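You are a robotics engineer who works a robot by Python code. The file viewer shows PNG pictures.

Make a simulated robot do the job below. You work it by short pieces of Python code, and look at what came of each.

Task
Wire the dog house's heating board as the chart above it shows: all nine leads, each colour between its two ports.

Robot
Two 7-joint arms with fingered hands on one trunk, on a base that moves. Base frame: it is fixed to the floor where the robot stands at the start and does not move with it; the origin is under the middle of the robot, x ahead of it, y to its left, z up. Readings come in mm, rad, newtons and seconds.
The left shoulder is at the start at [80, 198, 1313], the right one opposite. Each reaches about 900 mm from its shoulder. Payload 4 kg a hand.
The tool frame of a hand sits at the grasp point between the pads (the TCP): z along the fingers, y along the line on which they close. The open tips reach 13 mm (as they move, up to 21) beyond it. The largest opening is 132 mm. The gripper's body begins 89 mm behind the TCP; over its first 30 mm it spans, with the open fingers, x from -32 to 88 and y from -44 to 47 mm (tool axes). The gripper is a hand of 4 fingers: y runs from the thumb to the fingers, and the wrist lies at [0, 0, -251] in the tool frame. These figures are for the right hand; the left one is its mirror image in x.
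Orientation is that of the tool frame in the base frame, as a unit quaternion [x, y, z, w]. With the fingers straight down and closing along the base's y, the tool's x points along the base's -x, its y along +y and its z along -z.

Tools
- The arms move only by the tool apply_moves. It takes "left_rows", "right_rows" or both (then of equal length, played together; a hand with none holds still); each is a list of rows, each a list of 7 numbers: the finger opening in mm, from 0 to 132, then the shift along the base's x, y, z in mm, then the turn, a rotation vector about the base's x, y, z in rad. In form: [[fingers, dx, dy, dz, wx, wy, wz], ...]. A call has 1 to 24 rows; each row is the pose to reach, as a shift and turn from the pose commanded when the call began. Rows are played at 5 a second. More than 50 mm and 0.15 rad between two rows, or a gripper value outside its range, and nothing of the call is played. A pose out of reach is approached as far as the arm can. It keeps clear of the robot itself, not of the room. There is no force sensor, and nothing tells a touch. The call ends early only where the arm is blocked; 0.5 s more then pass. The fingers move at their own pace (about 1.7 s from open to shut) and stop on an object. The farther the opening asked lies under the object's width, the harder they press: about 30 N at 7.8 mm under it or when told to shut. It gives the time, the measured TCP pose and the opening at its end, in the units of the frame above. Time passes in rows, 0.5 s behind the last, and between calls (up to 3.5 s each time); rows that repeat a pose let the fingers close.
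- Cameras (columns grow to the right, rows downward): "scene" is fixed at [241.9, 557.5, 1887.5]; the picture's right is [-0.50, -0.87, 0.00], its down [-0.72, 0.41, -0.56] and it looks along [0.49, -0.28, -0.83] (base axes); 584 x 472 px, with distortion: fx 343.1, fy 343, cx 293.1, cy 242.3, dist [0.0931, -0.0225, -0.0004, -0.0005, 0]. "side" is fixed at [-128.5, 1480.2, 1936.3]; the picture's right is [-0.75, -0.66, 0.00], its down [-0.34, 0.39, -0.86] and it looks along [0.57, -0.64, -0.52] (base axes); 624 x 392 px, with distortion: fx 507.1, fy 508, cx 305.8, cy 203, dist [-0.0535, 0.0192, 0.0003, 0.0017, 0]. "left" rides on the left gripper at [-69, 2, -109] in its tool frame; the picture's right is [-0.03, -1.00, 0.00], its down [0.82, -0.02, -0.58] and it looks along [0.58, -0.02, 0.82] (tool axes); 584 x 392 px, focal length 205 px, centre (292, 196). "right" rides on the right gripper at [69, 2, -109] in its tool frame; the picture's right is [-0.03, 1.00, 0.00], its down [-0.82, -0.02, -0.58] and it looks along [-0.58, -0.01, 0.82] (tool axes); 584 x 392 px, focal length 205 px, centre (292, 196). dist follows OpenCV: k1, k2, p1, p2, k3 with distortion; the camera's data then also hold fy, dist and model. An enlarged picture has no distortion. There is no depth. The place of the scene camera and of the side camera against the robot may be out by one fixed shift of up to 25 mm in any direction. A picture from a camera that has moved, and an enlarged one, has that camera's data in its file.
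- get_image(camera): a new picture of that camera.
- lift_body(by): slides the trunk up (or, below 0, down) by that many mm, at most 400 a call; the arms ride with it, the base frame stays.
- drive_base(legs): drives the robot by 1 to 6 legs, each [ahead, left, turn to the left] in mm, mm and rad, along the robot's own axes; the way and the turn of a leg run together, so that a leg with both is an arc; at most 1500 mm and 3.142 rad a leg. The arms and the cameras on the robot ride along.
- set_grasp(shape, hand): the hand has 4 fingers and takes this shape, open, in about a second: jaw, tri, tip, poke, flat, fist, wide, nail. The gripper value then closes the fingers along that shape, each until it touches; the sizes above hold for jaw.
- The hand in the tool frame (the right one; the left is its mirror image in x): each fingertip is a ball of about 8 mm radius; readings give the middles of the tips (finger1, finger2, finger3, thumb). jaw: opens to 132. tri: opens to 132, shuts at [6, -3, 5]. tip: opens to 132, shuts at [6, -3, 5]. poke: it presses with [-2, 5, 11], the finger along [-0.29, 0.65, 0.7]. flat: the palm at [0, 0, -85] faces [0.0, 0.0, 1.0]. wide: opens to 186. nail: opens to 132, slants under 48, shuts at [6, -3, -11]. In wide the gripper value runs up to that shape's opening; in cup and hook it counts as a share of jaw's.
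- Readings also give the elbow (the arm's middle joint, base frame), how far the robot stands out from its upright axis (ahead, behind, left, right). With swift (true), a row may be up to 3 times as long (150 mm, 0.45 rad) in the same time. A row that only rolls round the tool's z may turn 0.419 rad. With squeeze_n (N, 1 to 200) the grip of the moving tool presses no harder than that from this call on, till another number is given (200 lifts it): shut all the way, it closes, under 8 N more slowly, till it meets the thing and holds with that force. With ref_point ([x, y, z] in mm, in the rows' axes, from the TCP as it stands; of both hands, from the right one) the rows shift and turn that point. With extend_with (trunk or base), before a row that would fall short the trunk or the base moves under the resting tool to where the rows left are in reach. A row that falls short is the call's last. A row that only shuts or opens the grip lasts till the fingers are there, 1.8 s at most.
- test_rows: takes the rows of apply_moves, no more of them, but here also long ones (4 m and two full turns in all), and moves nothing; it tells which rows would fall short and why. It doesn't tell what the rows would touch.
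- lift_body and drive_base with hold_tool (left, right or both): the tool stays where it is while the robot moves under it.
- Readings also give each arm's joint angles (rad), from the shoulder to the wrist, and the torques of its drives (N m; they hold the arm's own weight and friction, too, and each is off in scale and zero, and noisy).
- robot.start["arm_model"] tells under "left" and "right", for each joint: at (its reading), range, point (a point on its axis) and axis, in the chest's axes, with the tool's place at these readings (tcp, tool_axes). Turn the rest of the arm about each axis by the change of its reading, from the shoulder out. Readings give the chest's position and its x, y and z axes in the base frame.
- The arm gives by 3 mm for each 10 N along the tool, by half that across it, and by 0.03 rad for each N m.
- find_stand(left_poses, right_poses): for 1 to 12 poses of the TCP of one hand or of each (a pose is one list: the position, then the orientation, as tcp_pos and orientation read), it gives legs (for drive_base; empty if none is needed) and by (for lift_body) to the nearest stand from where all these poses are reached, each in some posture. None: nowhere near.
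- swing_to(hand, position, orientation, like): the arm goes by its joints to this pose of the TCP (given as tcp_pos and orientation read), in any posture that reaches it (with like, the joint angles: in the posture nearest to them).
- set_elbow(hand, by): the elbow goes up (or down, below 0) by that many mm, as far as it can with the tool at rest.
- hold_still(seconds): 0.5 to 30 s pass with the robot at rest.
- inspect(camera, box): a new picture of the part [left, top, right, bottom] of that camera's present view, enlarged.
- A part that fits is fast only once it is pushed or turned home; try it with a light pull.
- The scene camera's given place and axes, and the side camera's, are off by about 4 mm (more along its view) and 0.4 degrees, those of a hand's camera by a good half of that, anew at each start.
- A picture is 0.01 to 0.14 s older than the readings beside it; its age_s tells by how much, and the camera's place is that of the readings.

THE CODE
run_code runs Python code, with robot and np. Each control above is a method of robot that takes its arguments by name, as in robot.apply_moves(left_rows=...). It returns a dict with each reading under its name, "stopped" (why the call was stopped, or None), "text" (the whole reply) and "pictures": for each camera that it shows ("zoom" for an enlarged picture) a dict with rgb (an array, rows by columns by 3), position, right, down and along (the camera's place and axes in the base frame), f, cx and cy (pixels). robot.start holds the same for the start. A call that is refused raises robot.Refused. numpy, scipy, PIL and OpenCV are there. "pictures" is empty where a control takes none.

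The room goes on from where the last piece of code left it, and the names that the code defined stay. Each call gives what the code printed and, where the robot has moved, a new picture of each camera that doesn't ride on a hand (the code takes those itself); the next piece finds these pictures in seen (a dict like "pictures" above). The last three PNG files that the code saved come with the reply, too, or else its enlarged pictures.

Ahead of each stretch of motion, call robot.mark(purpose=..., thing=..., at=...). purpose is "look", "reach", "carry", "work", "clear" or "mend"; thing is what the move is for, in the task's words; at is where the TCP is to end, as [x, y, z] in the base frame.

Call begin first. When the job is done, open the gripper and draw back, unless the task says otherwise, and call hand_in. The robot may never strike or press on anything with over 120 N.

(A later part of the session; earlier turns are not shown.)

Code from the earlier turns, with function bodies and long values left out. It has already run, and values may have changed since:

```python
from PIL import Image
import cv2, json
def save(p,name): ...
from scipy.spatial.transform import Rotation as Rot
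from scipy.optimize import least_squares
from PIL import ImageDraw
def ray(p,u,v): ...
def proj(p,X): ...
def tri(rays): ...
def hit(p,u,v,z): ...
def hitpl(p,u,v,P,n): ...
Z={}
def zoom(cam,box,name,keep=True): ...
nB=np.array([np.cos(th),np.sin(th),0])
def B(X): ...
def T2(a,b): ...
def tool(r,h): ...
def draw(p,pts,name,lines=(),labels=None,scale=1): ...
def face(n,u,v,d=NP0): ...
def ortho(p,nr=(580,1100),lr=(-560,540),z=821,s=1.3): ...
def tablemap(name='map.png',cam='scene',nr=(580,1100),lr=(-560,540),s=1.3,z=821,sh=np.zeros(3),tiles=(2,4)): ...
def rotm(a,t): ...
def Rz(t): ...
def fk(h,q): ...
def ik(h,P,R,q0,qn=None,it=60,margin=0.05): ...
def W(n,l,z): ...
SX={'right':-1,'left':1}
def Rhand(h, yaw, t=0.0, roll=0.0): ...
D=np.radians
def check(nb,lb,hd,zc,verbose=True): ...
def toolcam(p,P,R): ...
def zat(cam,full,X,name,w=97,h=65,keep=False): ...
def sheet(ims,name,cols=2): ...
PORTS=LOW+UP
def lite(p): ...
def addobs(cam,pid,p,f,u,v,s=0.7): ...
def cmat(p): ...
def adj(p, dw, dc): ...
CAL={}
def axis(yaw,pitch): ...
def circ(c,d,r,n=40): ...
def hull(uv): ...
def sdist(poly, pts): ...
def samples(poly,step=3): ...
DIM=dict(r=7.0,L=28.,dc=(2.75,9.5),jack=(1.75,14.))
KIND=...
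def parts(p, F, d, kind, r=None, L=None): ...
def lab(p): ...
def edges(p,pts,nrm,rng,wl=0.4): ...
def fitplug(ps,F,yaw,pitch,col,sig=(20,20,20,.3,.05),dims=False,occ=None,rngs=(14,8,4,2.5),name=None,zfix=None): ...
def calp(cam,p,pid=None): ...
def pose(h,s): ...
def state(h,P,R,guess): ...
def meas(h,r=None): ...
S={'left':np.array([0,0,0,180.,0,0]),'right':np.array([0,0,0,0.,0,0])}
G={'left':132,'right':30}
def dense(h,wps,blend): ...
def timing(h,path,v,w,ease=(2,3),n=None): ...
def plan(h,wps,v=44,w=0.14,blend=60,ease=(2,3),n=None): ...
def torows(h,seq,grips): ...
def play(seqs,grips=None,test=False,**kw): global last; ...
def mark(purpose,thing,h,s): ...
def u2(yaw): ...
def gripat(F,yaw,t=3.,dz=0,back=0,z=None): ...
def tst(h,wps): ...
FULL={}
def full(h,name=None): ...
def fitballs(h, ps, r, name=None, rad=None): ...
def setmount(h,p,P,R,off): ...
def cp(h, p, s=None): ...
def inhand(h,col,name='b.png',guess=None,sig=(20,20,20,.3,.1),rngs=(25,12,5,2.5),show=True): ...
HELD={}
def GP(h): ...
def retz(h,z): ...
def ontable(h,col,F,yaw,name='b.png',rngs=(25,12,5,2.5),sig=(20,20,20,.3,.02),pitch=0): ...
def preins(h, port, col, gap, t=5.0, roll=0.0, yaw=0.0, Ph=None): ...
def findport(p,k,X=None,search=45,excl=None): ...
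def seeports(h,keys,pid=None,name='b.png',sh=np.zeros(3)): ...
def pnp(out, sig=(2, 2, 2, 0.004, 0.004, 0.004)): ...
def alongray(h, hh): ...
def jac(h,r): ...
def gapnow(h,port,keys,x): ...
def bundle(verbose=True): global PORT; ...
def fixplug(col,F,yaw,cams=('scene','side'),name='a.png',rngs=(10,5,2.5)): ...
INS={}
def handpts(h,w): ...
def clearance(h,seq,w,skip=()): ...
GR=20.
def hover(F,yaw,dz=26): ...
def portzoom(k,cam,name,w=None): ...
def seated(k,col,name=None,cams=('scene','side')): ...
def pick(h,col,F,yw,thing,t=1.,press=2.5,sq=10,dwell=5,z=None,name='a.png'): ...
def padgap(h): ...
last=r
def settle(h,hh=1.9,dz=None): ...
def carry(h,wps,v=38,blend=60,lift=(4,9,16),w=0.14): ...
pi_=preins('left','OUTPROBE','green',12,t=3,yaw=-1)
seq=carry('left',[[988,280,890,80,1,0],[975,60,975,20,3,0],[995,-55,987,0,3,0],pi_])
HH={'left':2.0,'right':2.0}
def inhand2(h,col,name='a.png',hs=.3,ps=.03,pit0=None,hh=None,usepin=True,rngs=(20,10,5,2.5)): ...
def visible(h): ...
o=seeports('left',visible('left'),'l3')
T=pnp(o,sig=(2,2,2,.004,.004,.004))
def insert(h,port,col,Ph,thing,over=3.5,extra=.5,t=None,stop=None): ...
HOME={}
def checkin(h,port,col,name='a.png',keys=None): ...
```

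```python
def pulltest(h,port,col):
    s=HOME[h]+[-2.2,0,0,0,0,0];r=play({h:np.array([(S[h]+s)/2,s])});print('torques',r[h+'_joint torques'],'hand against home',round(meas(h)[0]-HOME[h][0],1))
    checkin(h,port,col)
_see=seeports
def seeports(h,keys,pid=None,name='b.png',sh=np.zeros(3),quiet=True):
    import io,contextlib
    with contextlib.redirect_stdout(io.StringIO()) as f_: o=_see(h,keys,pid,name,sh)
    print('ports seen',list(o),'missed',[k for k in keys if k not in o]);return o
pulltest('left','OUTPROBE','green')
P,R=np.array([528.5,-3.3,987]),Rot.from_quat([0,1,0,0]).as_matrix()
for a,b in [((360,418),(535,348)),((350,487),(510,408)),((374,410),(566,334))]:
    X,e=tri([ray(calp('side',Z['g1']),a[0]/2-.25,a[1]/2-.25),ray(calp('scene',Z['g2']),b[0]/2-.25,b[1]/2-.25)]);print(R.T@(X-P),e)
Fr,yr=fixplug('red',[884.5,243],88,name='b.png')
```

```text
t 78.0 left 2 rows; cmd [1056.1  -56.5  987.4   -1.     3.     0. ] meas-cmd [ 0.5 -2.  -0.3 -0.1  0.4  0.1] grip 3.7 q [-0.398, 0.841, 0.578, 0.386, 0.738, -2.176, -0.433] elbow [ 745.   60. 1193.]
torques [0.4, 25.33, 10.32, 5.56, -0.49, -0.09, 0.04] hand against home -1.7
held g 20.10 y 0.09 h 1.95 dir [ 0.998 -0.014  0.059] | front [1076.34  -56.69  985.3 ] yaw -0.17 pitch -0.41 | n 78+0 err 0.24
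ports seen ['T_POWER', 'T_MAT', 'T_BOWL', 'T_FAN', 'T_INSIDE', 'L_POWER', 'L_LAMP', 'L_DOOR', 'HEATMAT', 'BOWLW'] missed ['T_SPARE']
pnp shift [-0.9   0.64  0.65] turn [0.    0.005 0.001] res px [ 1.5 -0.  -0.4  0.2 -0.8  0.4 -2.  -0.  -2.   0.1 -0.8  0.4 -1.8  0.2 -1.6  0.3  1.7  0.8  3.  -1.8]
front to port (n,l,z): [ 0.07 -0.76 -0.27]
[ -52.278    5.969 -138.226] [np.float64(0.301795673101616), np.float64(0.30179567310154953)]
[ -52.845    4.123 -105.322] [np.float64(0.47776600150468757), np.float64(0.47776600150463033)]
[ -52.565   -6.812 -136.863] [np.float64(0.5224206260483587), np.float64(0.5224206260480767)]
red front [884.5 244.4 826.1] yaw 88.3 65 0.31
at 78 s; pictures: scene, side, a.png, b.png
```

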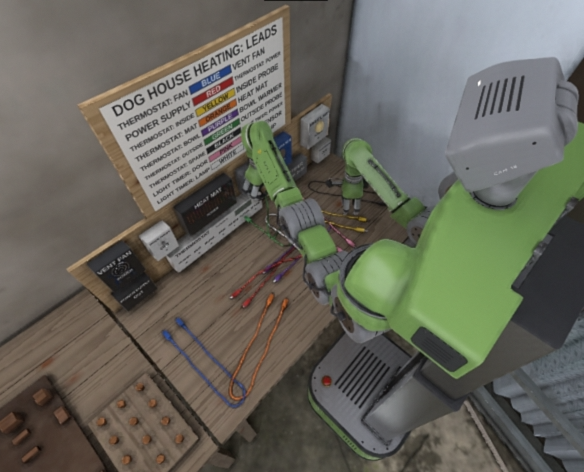

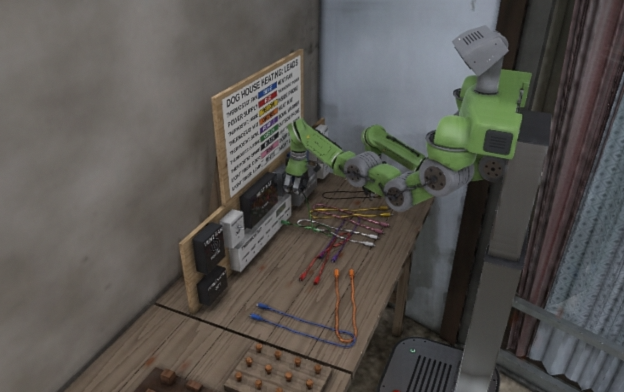

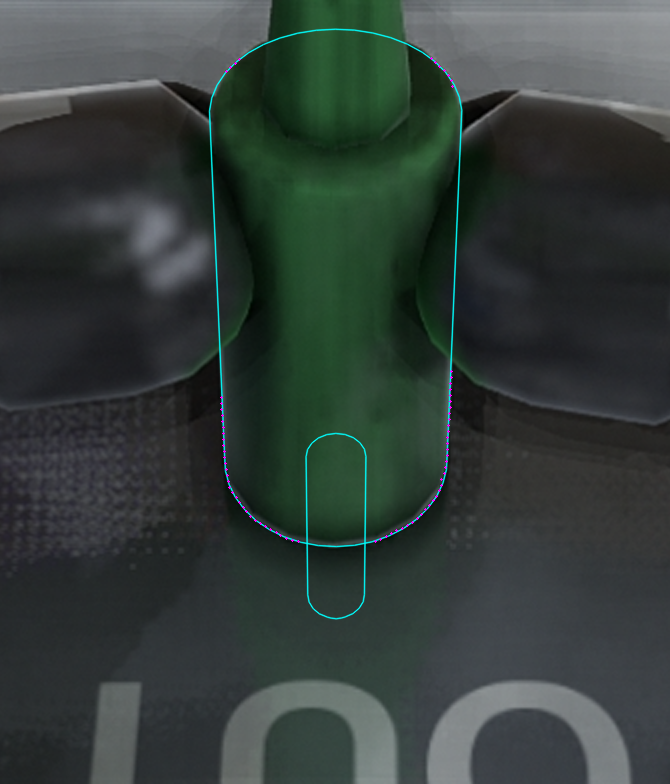

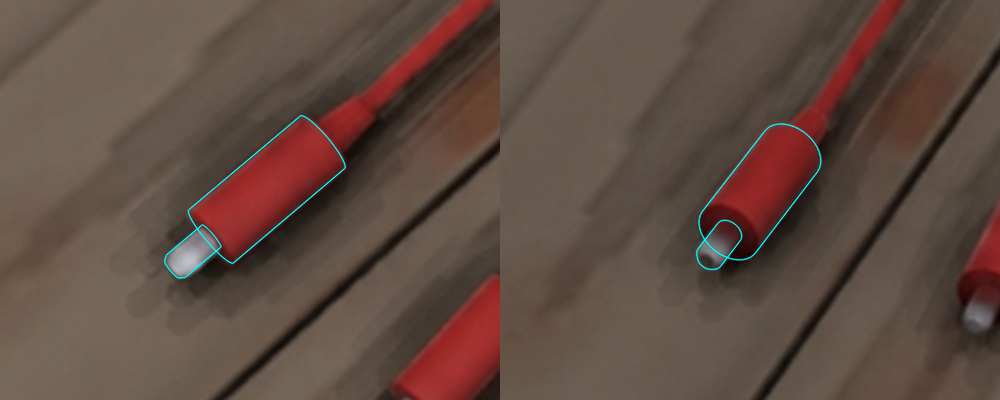

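```python
o=seeports('left',visible('left'),'l4',name=None);bundle()
def handpts(h,w):
    sx=-SX[h];L=[]
    for x in (18,-18):
        for s in (1,-1):
            ch=np.array([[x,s*(w/2+8),-11.4,8],[x,s*(w/2+28),-18,9.5],[x,s*(w/2*.8+47),-49,11.5],[x,s*33,-85,12]])
            for a,b in zip(ch,ch[1:]): L+=[('finger',*(a+(b-a)*t)) for t in (0,.33,.66,1)]
    L+=[('palm',x,y,z,12) for x in(-22,22) for y in(-35,0,35) for z in(-98,-115)]
    L+=[('ring',0,0,z,37) for z in(-150,-175)]+[('link6',0,0,z,47) for z in(-200,-225,-250,-275)]
    L+=[('box',-46,0,z,7) for z in(-111,-122,-133)]+[('cam',75,2,-114,19)]
    A=np.array([l[1:] for l in L],float);A[:,0]*=sx;return [l[0] for l in L],A
def letgo(h,port,col,thing):
    INS[port]=col;mark('clear',thing,h,HOME[h]+[-25,0,25,0,0,0])
    return play({h:np.array([HOME[h]+[-.7,0,0,0,0,0]])},{h:22})
def away(h,back=26,up=26):
    s=S[h];R=pose(h,s)[1];return s+np.r_[B(-back*nB-up*R[:,2]),0,0,0]
hv=hover(Fr,yr)
r=letgo('left','OUTPROBE','green','green lead, second plug')
seq=plan('left',[away('left',34,24),[950,60,1000,30,2,0],[886,215,890,85,1,0],hv],blend=60,v=40);clearance('left',seq,22,skip=['OUTPROBE'])
mark('reach','red lead, first plug','left',hv)
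r=play({'left':seq})
F,yw=ontable('left','red',Fr,yr,name='a.png');full('left','left.png')
sheet(seated('OUTPROBE','green')+seated('T_OUTSIDE','green'),'c.png',4)
```

```text
ports seen ['T_POWER', 'T_MAT', 'T_BOWL', 'T_FAN', 'T_INSIDE', 'L_POWER', 'L_LAMP', 'L_DOOR', 'HEATMAT', 'BOWLW'] missed ['T_SPARE', 'OUTPROBE']
rms 0.49 plane [1077.525    0.001  864.355  984.9  ] [0.599 0.002 0.491 0.599] shift [-6.407  8.204  1.248] L [ 1.207  0.976 -0.925  0.     0.001  0.   ] R [ 0.943 -0.386 -3.094 -0.001  0.001 -0.002]
{'PSU': 449.6, 'T_POWER': 273.0, 'T_MAT': 218.8, 'T_BOWL': 164.5, 'T_FAN': 110.2, 'T_INSIDE': 56.0, 'T_OUTSIDE': 1.8, 'T_SPARE': -52.4, 'L_POWER': -199.2, 'L_LAMP': -254.5, 'L_DOOR': -309.7, 'DOORS': -461.2, 'VENT': 441.6, 'INPROBE': 308.3, 'HEATMAT': 122.4, 'OUTPROBE': -58.5, 'BOWLW': -199.2, 'NIGHT': -410.8}
t 78.7 left 1 rows; cmd [1057.6  -56.5  987.4   -1.     3.     0. ] meas-cmd [ 0.6 -1.5 -0.2 -0.1  0.4  0.2] grip 14.9 q [-0.396, 0.855, 0.564, 0.38, 0.735, -2.171, -0.438] elbow [ 743.   62. 1196.]
clear: {'device': (19.4, 'box', 0), 'stub': (22.7, 'finger', 0)}
t 82.8 left 15 rows; cmd [883.9 224.5 854.3  88.3   1.    0. ] meas-cmd [ 1.3 -2.2 -0.1 -0.  -0.1 -0. ] grip 21.8 q [0.052, -0.36, 1.482, 0.564, 0.686, -2.075, 0.62] elbow [ 577.  183. 1093.]
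plug front [883.18 248.55 825.78] yaw,pitch [88.24  0.86] 154 0.11
at 83 s; pictures: scene, side, a.png, left.png, c.png
```

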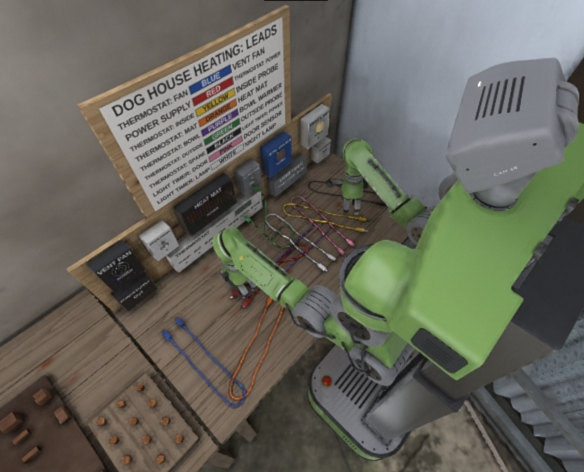

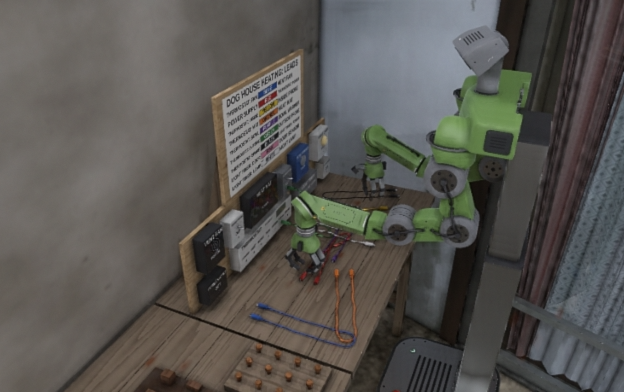

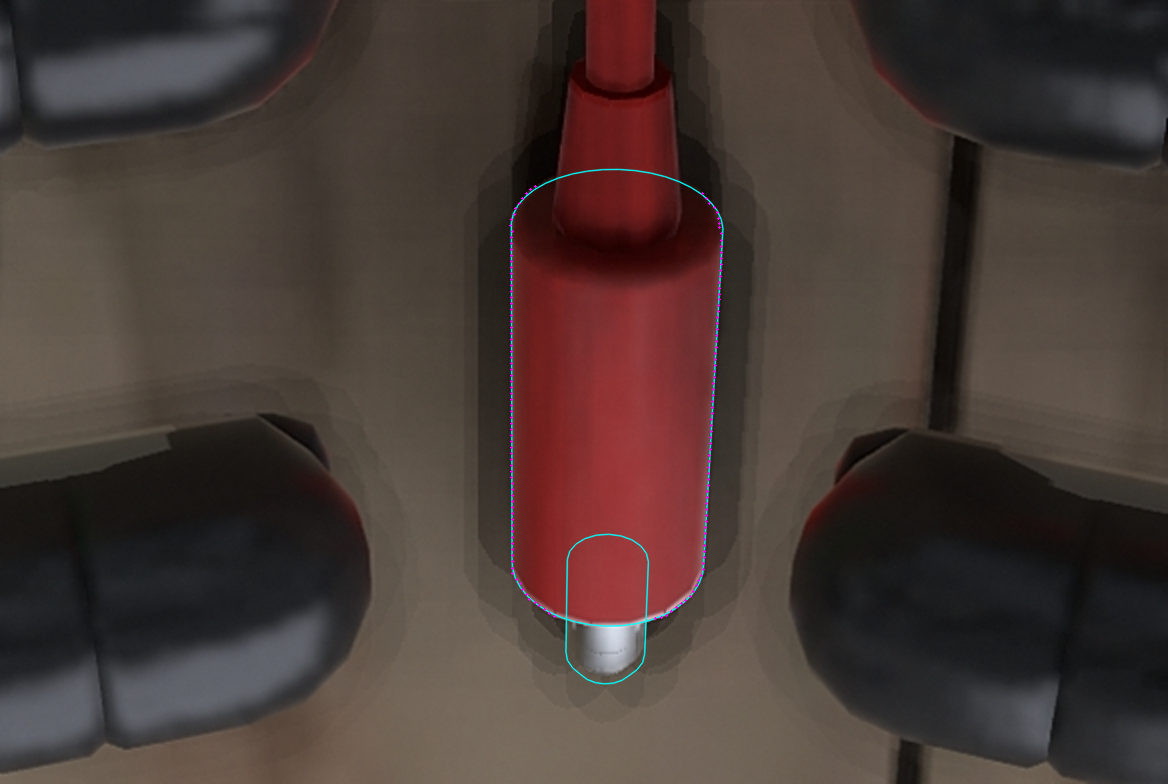

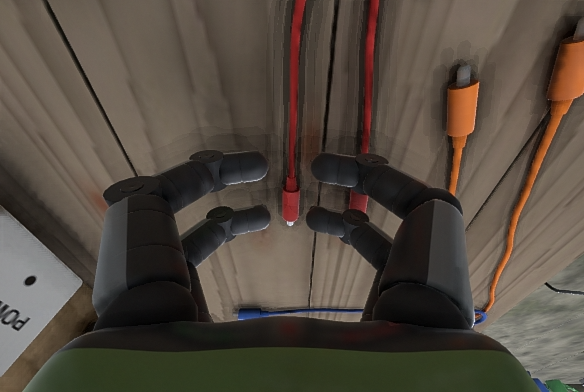

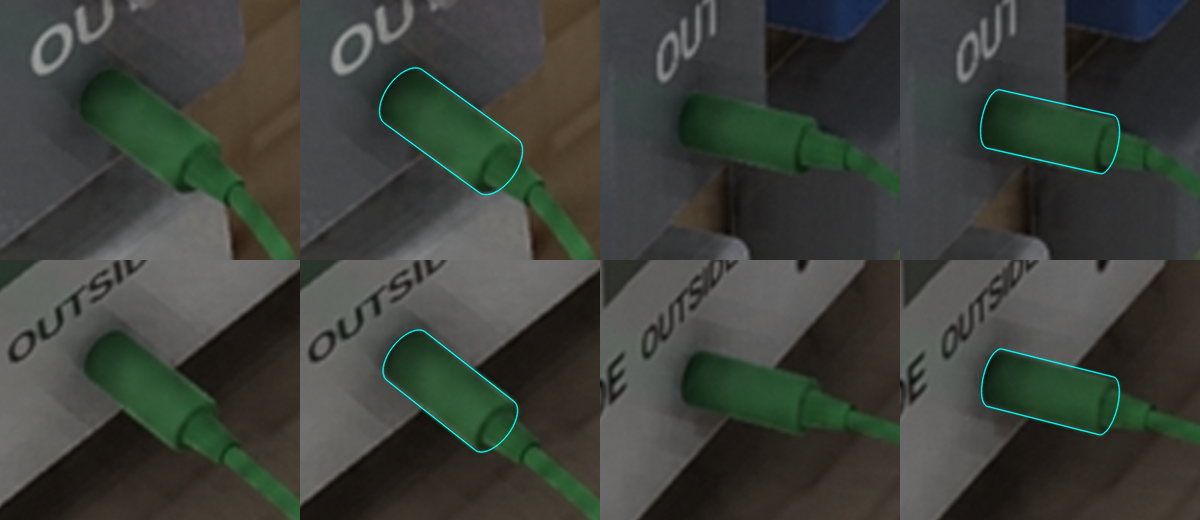

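```python
DIM['dc']=(2.75,9.0)
def pick(h,col,F,yw,thing,t=1.,press=2.5,sq=10,dwell=7,z=None,name='a.png'):
    g=gripat(F,yw,t=t,z=(F[2] if z is None else z)+1.5+36*np.sin(D(t))-press)
    mark('reach',thing,h,g)
    down=plan(h,[g],v=14,ease=(1,2));seq=np.vstack([down]+[down[-1:]]*(dwell+1))
    r=play({h:seq},{h:[G[h]]*(len(down)+1)+[0]*dwell},squeeze_n=sq);print(r[h+'_fingertips'],'pad gap',padgap(h))
    HELD[h]=(GP(h)+np.array([SX[h]*GR,0,2.4]),np.array([SX[h]*np.cos(D(t)),0,np.sin(D(t))+.005]))
    inhand2(h,col,name,hs=.6,ps=.01,rngs=(25,12,5,2.5))
    return 19<padgap(h)<25.3
def aim(h,port,col,pid=None,keys=None,pit0=None):
    inhand2(h,col,'a.png',pit0=pit0);full(h,'hand.png')
    o=seeports(h,keys or visible(h),pid,name=None);T=pnp(o);Ph=T(PORT[port])
    if port in o:
        p,c=o[port];o_,d=ray(p,*c);Ph=o_+d*((Ph-o_)@d)
    else: print('TARGET PORT NOT SEEN')
    print('port',B(Ph).round(2),'layout',B(PORT[port]).round(2));return Ph
ok=pick('left','red',F,yw,'red lead, first plug',z=826.2,name='b.png')
if ok:
    pi_=preins('left','T_POWER','red',12,t=5,roll=12)
    seq=carry('left',[[900,232,872,75,2,0],[985,265,875,10,5,10],pi_],blend=50);clearance('left',seq,8);print(len(seq),pi_)
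    mark('carry','red lead, first plug to THERMOSTAT: POWER','left',pi_)
    r=play({'left':seq});print(padgap('left'))
    Ph=aim('left','T_POWER','red','l5')
```

```text
t 85.7 left 11 rows; cmd [882.6 228.6 825.8  88.2   1.    0. ] meas-cmd [ 0.6 -1.2  1.5  0.1 -0.2 -0.1] grip 5.8 q [0.07, -0.344, 1.407, 0.571, 0.644, -1.993, 0.56] elbow [ 575.  186. 1084.]
[[-18.6, 6.0, -12.4], [18.4, 11.2, -11.7], [17.7, -11.7, -11.8], [-18.7, -8.1, -12.1]] pad gap 22.9
held g 18.54 y -0.01 h 1.93 dir [0.999 0.027 0.021] | front [883.63 247.1  823.83] yaw 86.71 pitch -0.21 | n 76+47 err 0.41
clear: {'device': (19.0, 'box', 15)}
16 [1038.281  273.68   864.61     0.       5.      12.   ]
t 89.6 left 16 rows; cmd [1038.3  273.7  864.6    0.     5.    12. ] meas-cmd [-1.1 -2.  -2.9  0.   0.   0.1] grip 4.3 q [0.087, 0.333, 0.829, 0.513, 0.41, -1.902, -1.061] elbow [ 689.  199. 1104.]
22.9
held g 19.30 y -0.07 h 3.30 dir [1.    0.026 0.01 ] | front [1057.8   273.64  862.77] yaw -2.37 pitch 4.03 | n 76+47 err 0.52
ports seen ['PSU', 'T_POWER', 'T_FAN'] missed []
pnp shift [0.13 1.25 1.41] turn [-0.003 -0.001 -0.005] res px [ 0.  -0.  -0.1  0.   0.  -0. ]
port [1078.22  273.28  865.82] layout [1077.92  272.98  864.35]
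at 90 s; pictures: scene, side, b.png, a.png, hand.png
```

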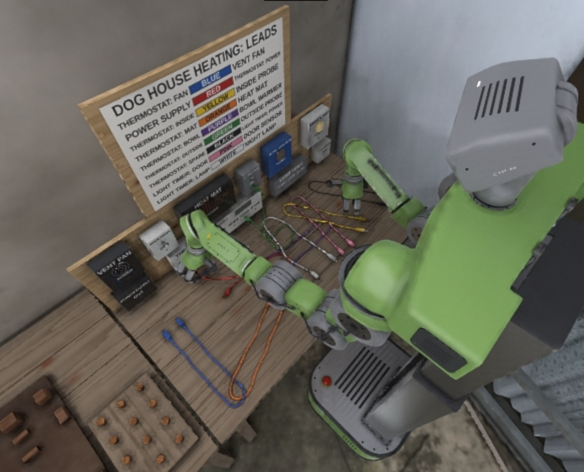

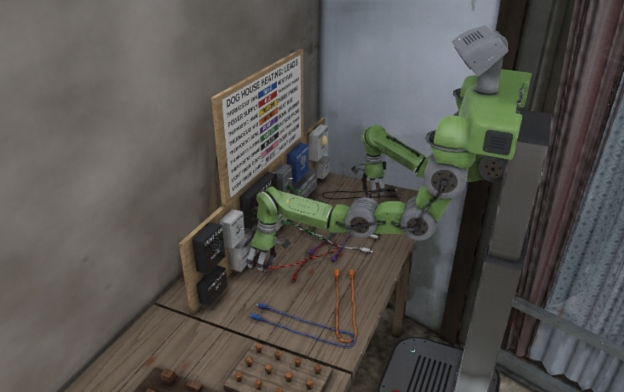

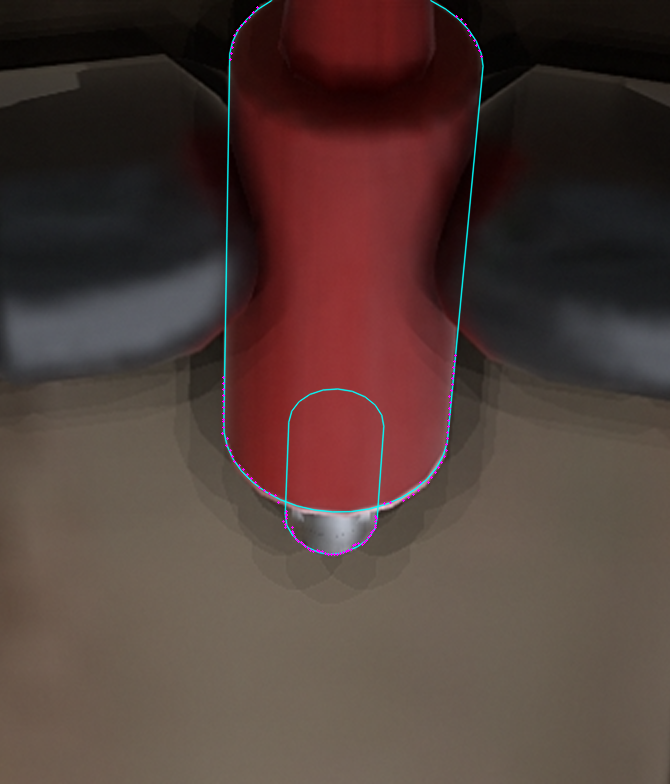

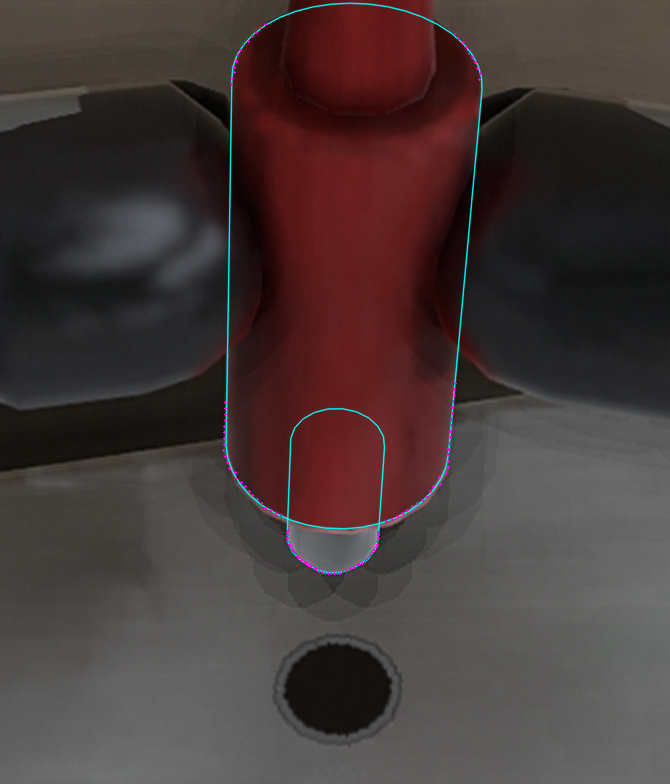

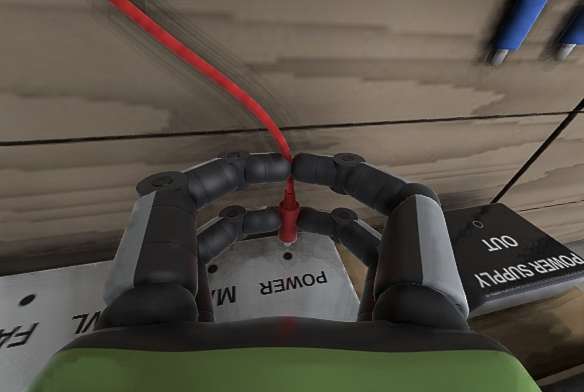

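```python
def inhand2(h,col,name='a.png',hs=.1,ps=.012,pit0=None,hh=None,usepin=True,rngs=(20,10,5,2.5)):
    P,R=pose(h,S[h]);f=cp(h,full(h));Ft,dt=HELD[h];sx=SX[h];kind=KIND[col]
    zp=cp(h,zat(h,f,P+R@(GP(h)+[sx*13,0,2]),'zp'))
    def mk(y):
        d=np.array([sx,y[3],y[4]]);d/=np.linalg.norm(d);return GP(h)+[0,y[1],y[2]]+y[0]*d,d
    rel=Ft-GP(h);g=rel@dt;o=rel-g*dt;x=np.array([g,o[1],HH[h] if hh is None else hh,dt[1],dt[2] if pit0 is None else pit0]);x0=x.copy();sg=np.array([5,5,hs,.2,ps])
    pr=lambda y:parts(zp,P+R@mk(y)[0],R@mk(y)[1],kind)
    occ=[]
    for t in last[h+'_fingertips']:
        c=P+R@np.array(t);occ.append(hull(proj(zp,circ(c,(c-zp['position'])/np.linalg.norm(c-zp['position']),9.3))))
    wl=1. if col in('black','white') else .3
    for rng in rngs:
        body,pin,rel=pr(x);s,nm=samples(body);ok=(sdist(pin,s)>3)&(sdist(rel,s)>2)
        for o in occ: ok&=sdist(o,s)>2
        e,k,g=edges(zp,s,nm,rng,wl);E=e[ok&k]
        s,nm=samples(pin,1.5);e,k,g=edges(zp,s,nm,min(rng,6),1.);E2=e[k&(sdist(body,s)>4)&usepin&(rng<15)]
        c=max(1.5,rng/4);rob=lambda r:np.sign(r)*np.sqrt(np.log1p((r/c)**2))*c/3
        def res(y):
            b_,p_,_=pr(y);return np.r_[rob(sdist(b_,E)),rob(sdist(p_,E2)) if len(E2) else [],(y-x0)/sg]
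        sol=least_squares(res,x,x_scale=[1,1,1,.03,.03],max_nfev=30);x=sol.x
    HELD[h]=mk(x);Fw=P+R@HELD[h][0];d=B(R@HELD[h][1])
    print('held g %.2f y %.2f h %.2f dir %s | front %s yaw %.2f pitch %.2f | n %d+%d err %.2f'%(x[0],x[1],x[2],HELD[h][1].round(3),B(Fw).round(2),np.degrees(np.arctan2(d[1],d[0])),np.degrees(np.arcsin(d[2])),len(E),len(E2),3*np.median(np.abs(sol.fun[:len(E)]))))
    im=cv2.resize(zp['rgb'],None,fx=2,fy=2,interpolation=cv2.INTER_CUBIC)
    for poly in pr(x)[:2]: cv2.polylines(im,[np.round((poly*2+.5)*16).astype(np.int32)],True,(0,255,255),1,cv2.LINE_AA,4)
    for u,v in np.vstack([E,E2]): cv2.circle(im,(int(round(u*2+.5)),int(round(v*2+.5))),1,(255,0,255),-1)
    if name: Image.fromarray(im[:,250:920]).save(name)
    return Fw
inhand2('left','red',pit0=.022)
tablemap(sh=CAL['shift'],z=823)
```

```text
held g 18.37 y -0.04 h 2.01 dir [0.999 0.026 0.028] | front [1056.79  273.46  863.62] yaw -2.14 pitch 3.01 | n 75+47 err 0.56
at 90 s; pictures: a.png, map.png
```

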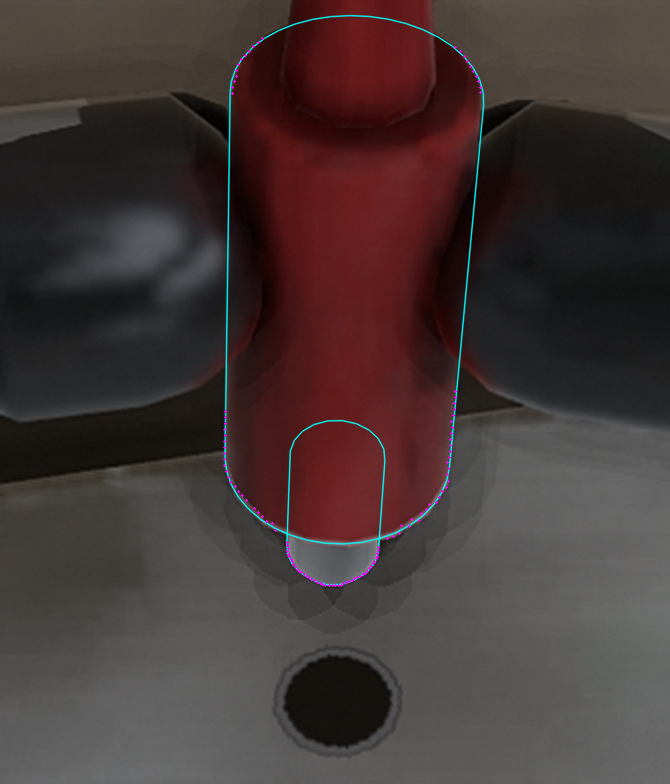

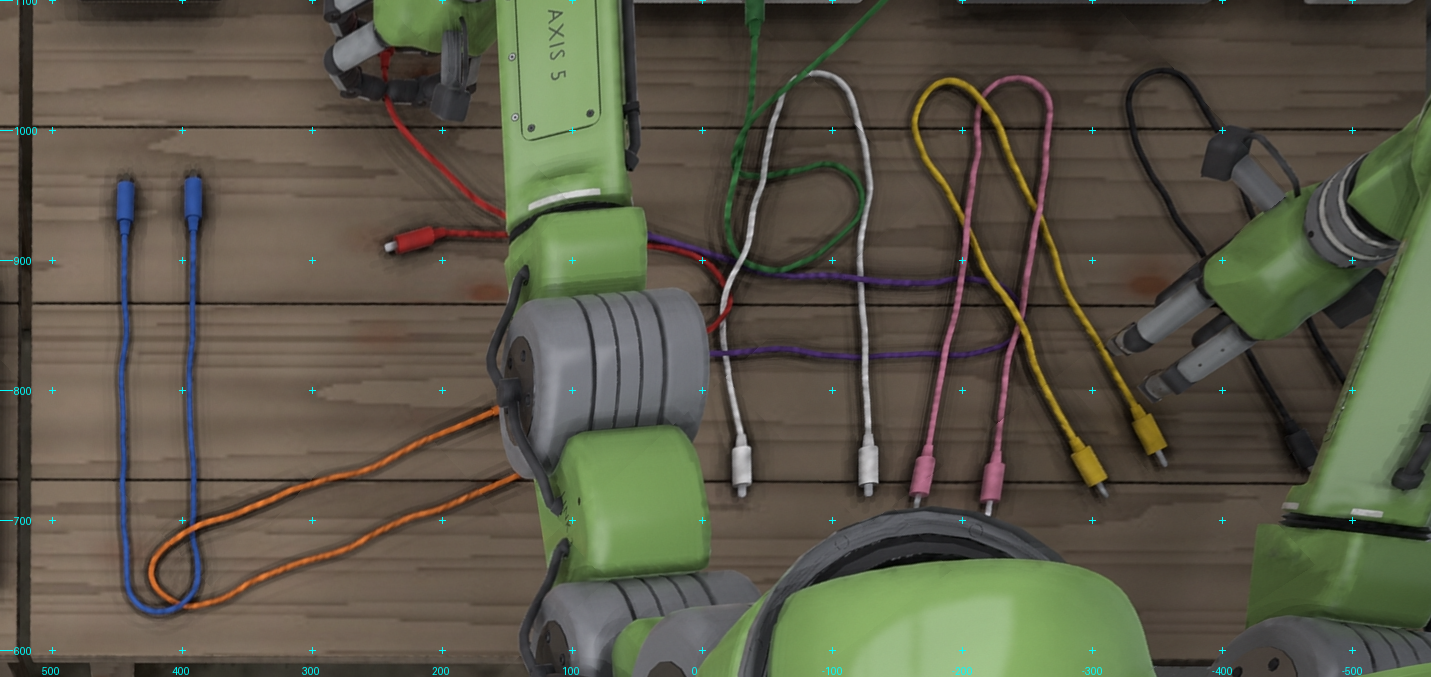

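```python
def checkin(h,port,col,name='a.png',keys=None):
    P,R=pose(h,S[h]);Ft,dt=HELD[h];g=(Ft-GP(h))@dt;d=R.T@nB;HELD[h]=(Ft-g*dt+g*d,d)
    Fw=inhand2(h,col,name,usepin=False,hs=.2,ps=.03)
    o=seeports(h,[k for k in (keys or visible(h)) if k!=port],None,name=None)
    if o:
        T=pnp(o,sig=(4,2,2,.003,.003,.003));e=B(T(PORT[port])-Fw);print('front to port (n,l,z):',e.round(2));return e
r=insert('left','T_POWER','red',Ph,'red lead, first plug into THERMOSTAT: POWER',over=4)
e=checkin('left','T_POWER','red','b.png')
if e is not None and abs(e[0])<1.3: pulltest('left','T_POWER','red')
```

```text
gap 12.4 misalign 3.0 deg first step [ 5.4 -0.9  1.8  2.1  0.   0. ]
clear: {'device': (5.3, 'link6', 0), 'board': (33.2, 'box', 0), 'stub': (31.8, 'ring', 0)}
t 92.1 left 8 rows; cmd [1063.7  272.8  868.3    2.1    5.    12. ] meas-cmd [-3.2  0.3 -1.7 -0.3 -0.2  0.4] grip 4.0 q [0.079, 0.499, 0.705, 0.424, 0.379, -1.854, -1.04] elbow [ 715.  199. 1120.]
[-0.89, 27.98, 13.09, 7.96, -0.12, 2.15, 0.03] short of home by -0.8
held g 16.91 y -0.17 h 2.03 dir [0.994 0.048 0.094] | front [1080.75  273.27  866.06] yaw -0.46 pitch -0.97 | n 71+0 err 0.44
ports seen ['PSU', 'T_BOWL'] missed []
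pnp shift [3.3  0.07 1.75] turn [-0.004 -0.001  0.004] res px [ 0.   0.1 -0.  -0. ]
front to port (n,l,z): [ 0.43 -0.16  0.02]
t 93.0 left 2 rows; cmd [1057.5  272.8  868.3    2.1    5.    12. ] meas-cmd [ 0.7 -1.  -0.6 -0.2  0.2  0.1] grip 3.9 q [0.079, 0.466, 0.735, 0.44, 0.387, -1.864, -1.035] elbow [ 711.  198. 1115.]
torques [-0.12, 21.78, 10.42, 5.59, -0.25, -0.48, 0.04] hand against home -1.5
held g 17.71 y -0.21 h 2.04 dir [0.993 0.036 0.115] | front [1075.34  273.59  865.71] yaw 0.47 pitch -2.02 | n 69+0 err 0.43
ports seen ['PSU'] missed []
pnp shift [-2.11  0.99  0.47] turn [ 0. -0.  0.] res px [-0.  0.]
front to port (n,l,z): [ 0.46  0.45 -0.87]
at 93 s; pictures: scene, side, b.png, a.png
```

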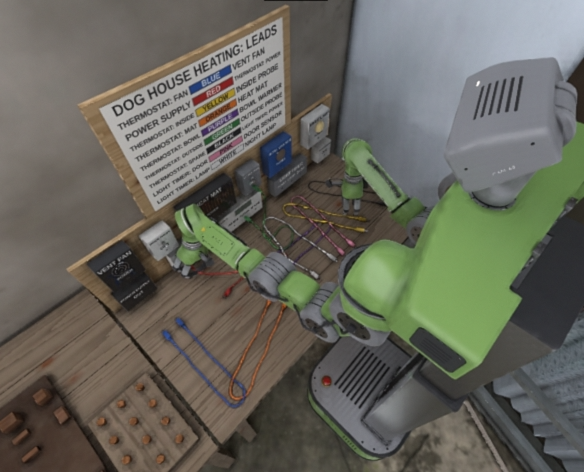

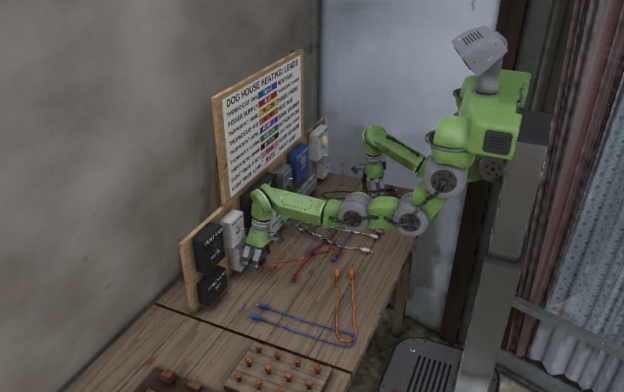

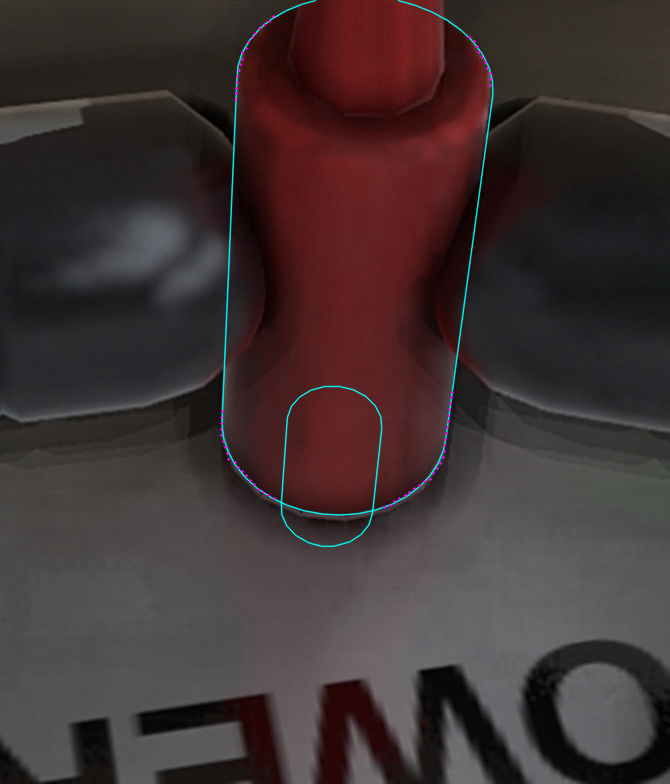

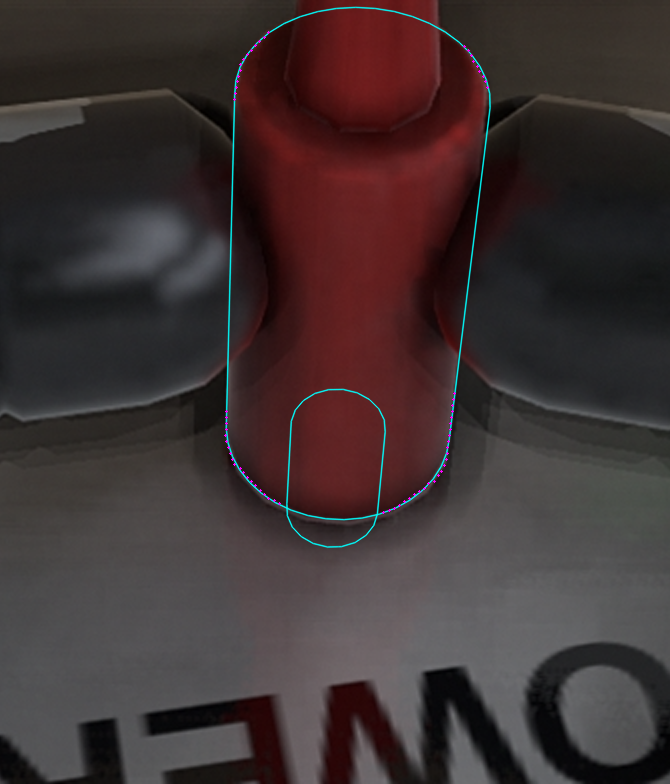

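```python
def tablemap(name='map.png',cam='scene',nr=(580,1100),lr=(-560,540),s=1.3,z=823,tiles=(2,4),step=100):
    f=calp(cam,robot.start['pictures'][cam]);out=None
    ns=np.linspace(*nr,tiles[0]+1);ls=np.linspace(*lr,tiles[1]+1)
    for i in range(tiles[0]):
        for j in range(tiles[1]):
            uv=proj(f,np.array([W(a,b,z) for a in ns[i:i+2] for b in ls[j:j+2]]))
            p=calp(cam,robot.inspect(camera=cam,box=[int(uv[:,0].min()-3),int(uv[:,1].min()-3),int(uv[:,0].max()+4),int(uv[:,1].max()+4)])['pictures']['zoom'])
            im,m=ortho(p,nr,lr,z,s)
            if out is None: out=np.zeros_like(im)
            out[m]=im[m]
    return grid(out,name,nr,lr,s,step)
def grid(out,name,nr,lr,s,step=100):
    im=Image.fromarray(out);d=ImageDraw.Draw(im)
    for n in range(int(np.ceil(nr[0]/step))*step,int(nr[1])+1,step):
        y=(nr[1]-n)*s;d.line([0,y,12,y],fill='cyan');d.text((14,y-5),str(n),fill='cyan')
        for l in range(int(np.ceil(lr[0]/step))*step,int(lr[1])+1,step):
            x=(lr[1]-l)*s;d.line([x-3,y,x+3,y],fill='cyan');d.line([x,y-3,x,y+3],fill='cyan')
    for l in range(int(np.ceil(lr[0]/step))*step,int(lr[1])+1,step):
        x=(lr[1]-l)*s;d.text((x-10,im.height-12),str(l),fill='cyan')
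    if name: im.save(name)
    return np.array(im)
tablemap('a.png',nr=(780,1080),lr=(-160,60),s=3,tiles=(2,2),step=50)
tablemap('b.png',cam='side',nr=(700,1050),lr=(-160,330),s=2.4,tiles=(2,2),step=50)
Fr,yr=fixplug('red',[912,252],103,name='c.png',rngs=(16,8,4,2.5))
```

```text
red front [903.7 258.7 825.7] yaw 105.7 66 0.23
at 93 s; pictures: a.png, b.png, c.png
```

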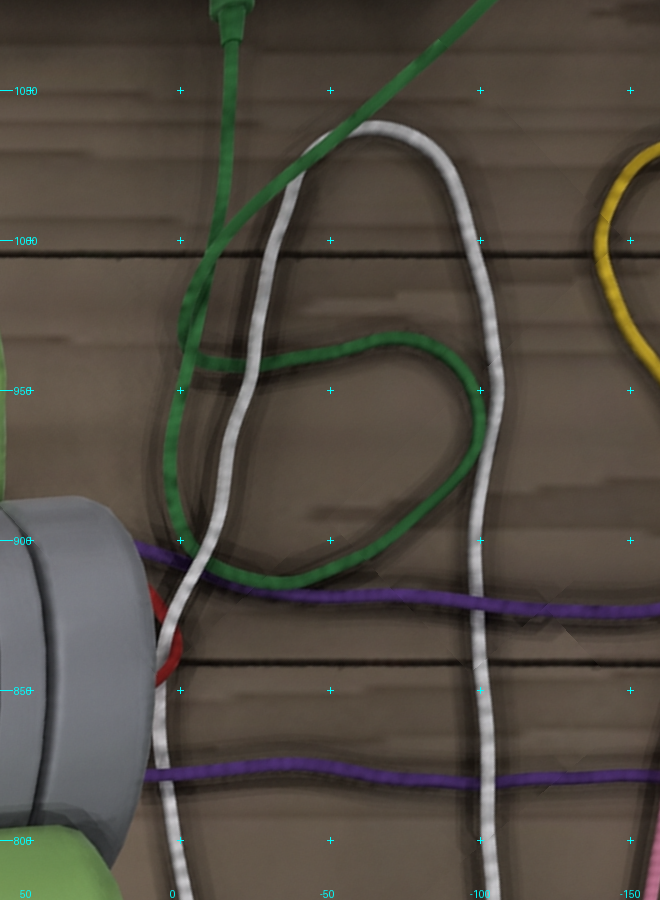

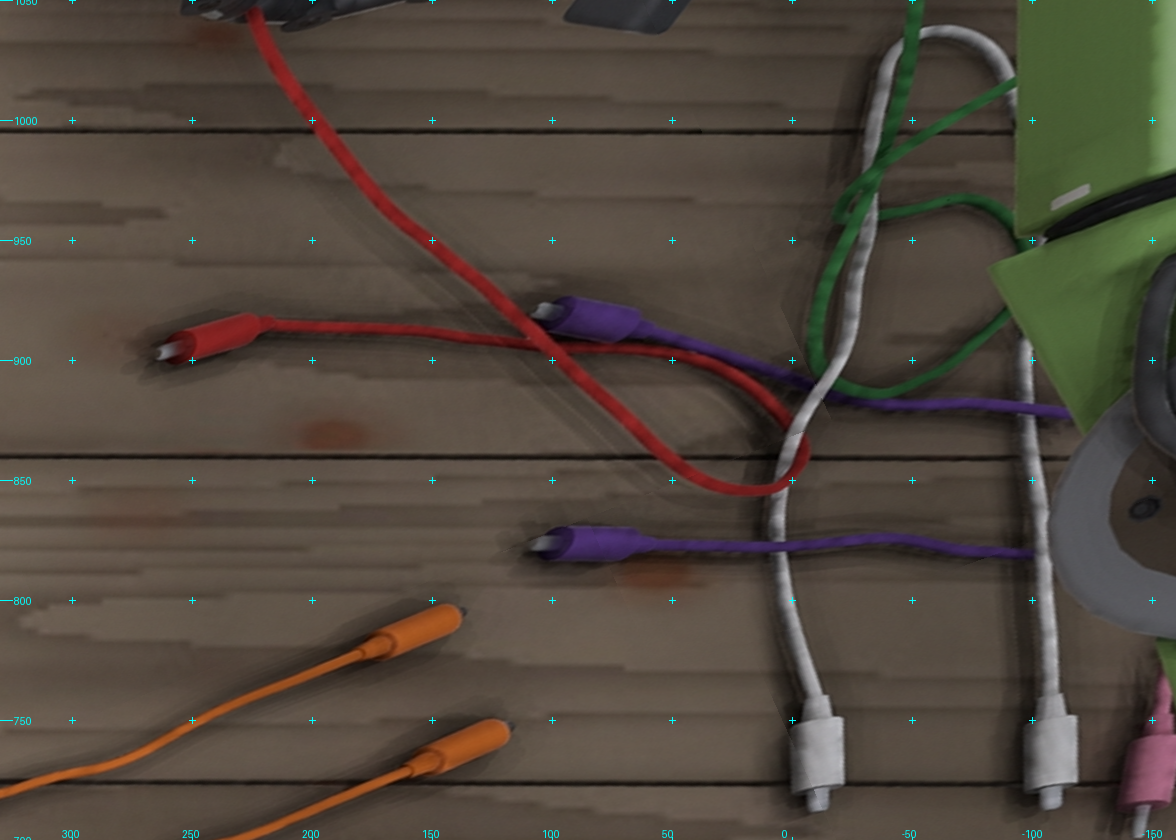

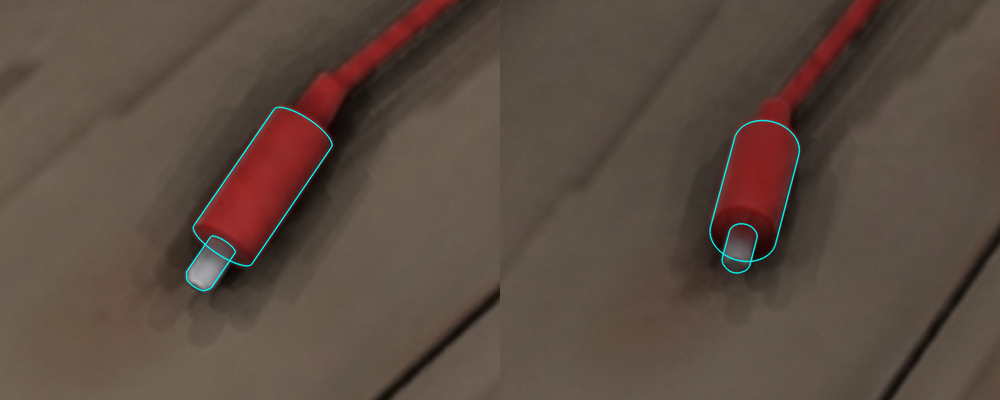

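```python
def letgo(h,port,col,thing):
    INS[port]=col;mark('clear',thing,h,HOME[h]+[-25,0,25,0,0,0])
    return play({h:np.array([HOME[h]+[-.7,0,0,0,0,0]]*3)},{h:22})
r=letgo('left','T_POWER','red','red lead, first plug')
hv=hover(Fr,yr)
seq=plan('left',[away('left',18,34),[935,245,890,80,1,0],hv],blend=50,v=40);clearance('left',seq,22,skip=['T_POWER'])
mark('reach','red lead, second plug','left',hv)
r=play({'left':seq})
F,yw=ontable('left','red',Fr,yr,name='a.png');full('left','left.png')
```

```text
t 94.1 left 3 rows; cmd [1059.   272.8  868.3    2.1    5.    12. ] meas-cmd [ 0.6 -0.5 -1.  -0.3  0.2  0.2] grip 22.6 q [0.08, 0.473, 0.731, 0.436, 0.387, -1.864, -1.037] elbow [ 712.  198. 1119.]
clear: {'device': (13.4, 'link6', 0), 'stub': (28.2, 'palm', 0)}
t 97.7 left 16 rows; cmd [909.1 239.4 854.3 105.7   1.    0. ] meas-cmd [-0.3 -1.  -1.3  0.2  0.2 -0. ] grip 22.3 q [0.086, -0.182, 1.485, 0.304, 0.625, -1.967, 0.836] elbow [ 607.  191. 1120.]
plug front [903.02 260.61 827.43] yaw,pitch [105.53  -0.48] 156 0.1
at 98 s; pictures: scene, side, a.png, left.png
```

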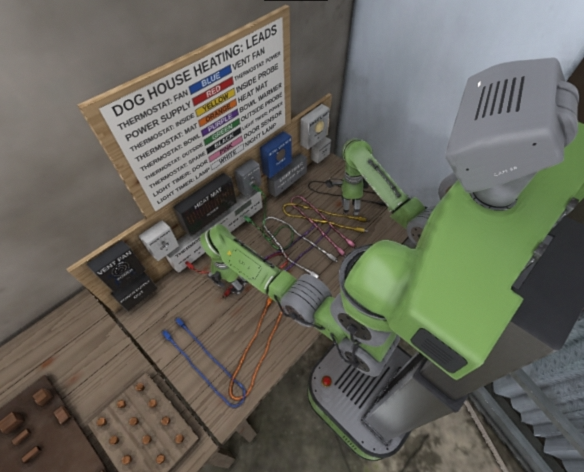

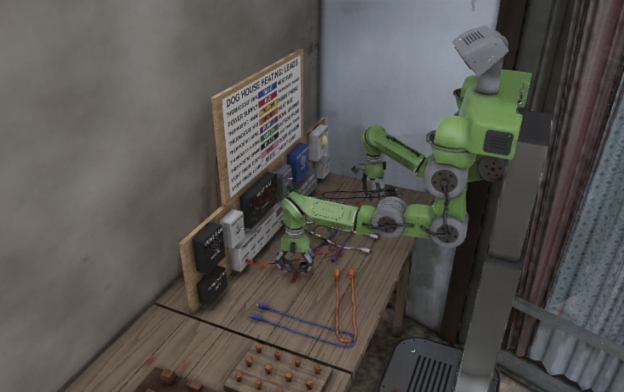

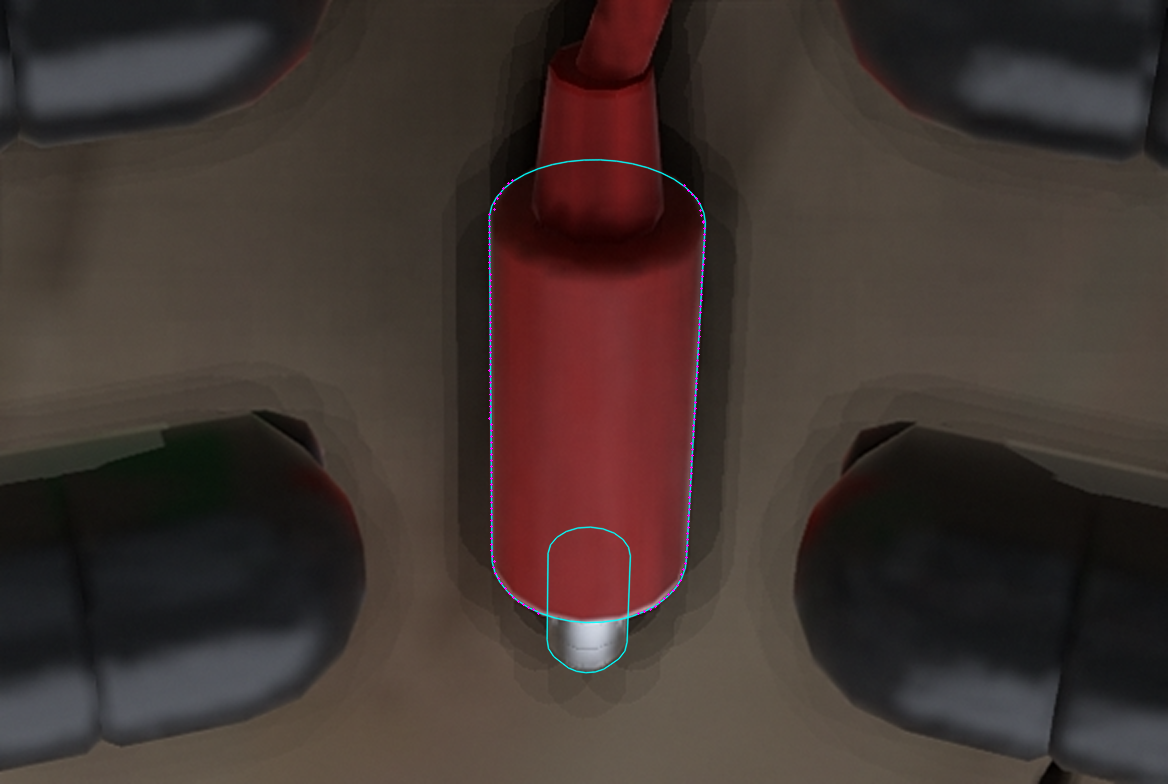

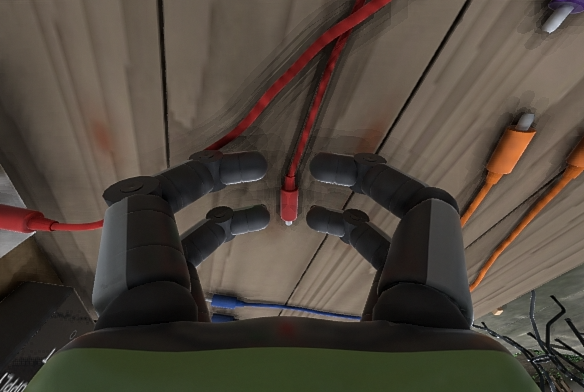

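```python
ok=pick('left','red',F,yw,'red lead, second plug',name='b.png')
if ok:
    pi_=preins('left','PSU','red',12,t=9,roll=0)
    seq=carry('left',[[922,262,868,95,2,0],[985,425,870,25,7,0],pi_],blend=70,v=30);clearance('left',seq,8);print(len(seq),pi_)
    mark('carry','red lead, second plug to POWER SUPPLY: OUT','left',pi_)
    r=play({'left':seq});print(padgap('left'))
    Ph=aim('left','PSU','red','l6')
```

```text
t 100.4 left 11 rows; cmd [908.4 241.3 827.1 105.5   1.    0. ] meas-cmd [ 2.7 -1.3  1.2  0.4 -0.  -0.1] grip 4.3 q [0.094, -0.166, 1.414, 0.312, 0.59, -1.894, 0.792] elbow [ 610.  193. 1108.]
[[-18.7, 4.8, -11.4], [18.3, 12.1, -12.1], [18.3, -12.1, -12.2], [-18.7, -7.8, -12.3]] pad gap 24.2
held g 18.97 y 0.46 h 1.51 dir [0.999 0.033 0.019] | front [904.35 259.93 825.52] yaw 103.61 pitch -0.08 | n 83+47 err 0.37
clear: {'device': (20.7, 'box', 17)}
18 [1038.243  450.964  861.996    0.       9.       0.   ]
t 104.5 left 18 rows; cmd [1038.2  451.   862.     0.     9.     0. ] meas-cmd [-0.5  1.  -2.  -0.1  0.  -0.1] grip 3.5 q [0.49, 0.693, 0.529, 0.325, 0.586, -1.686, -1.559] elbow [ 712.  307. 1141.]
24.2
held g 19.24 y 0.48 h 1.99 dir [0.999 0.036 0.021] | front [1057.6   449.8   862.64] yaw -2.08 pitch 7.80 | n 82+46 err 0.44
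ports seen ['PSU'] missed []
pnp shift [ 0.35 -3.13  0.81] turn [-0.001 -0.001 -0.002] res px [ 0. -0.]
port [1078.57  446.11  865.24] layout [1078.17  449.57  864.35]
at 104 s; pictures: scene, side, b.png, a.png, hand.png
```

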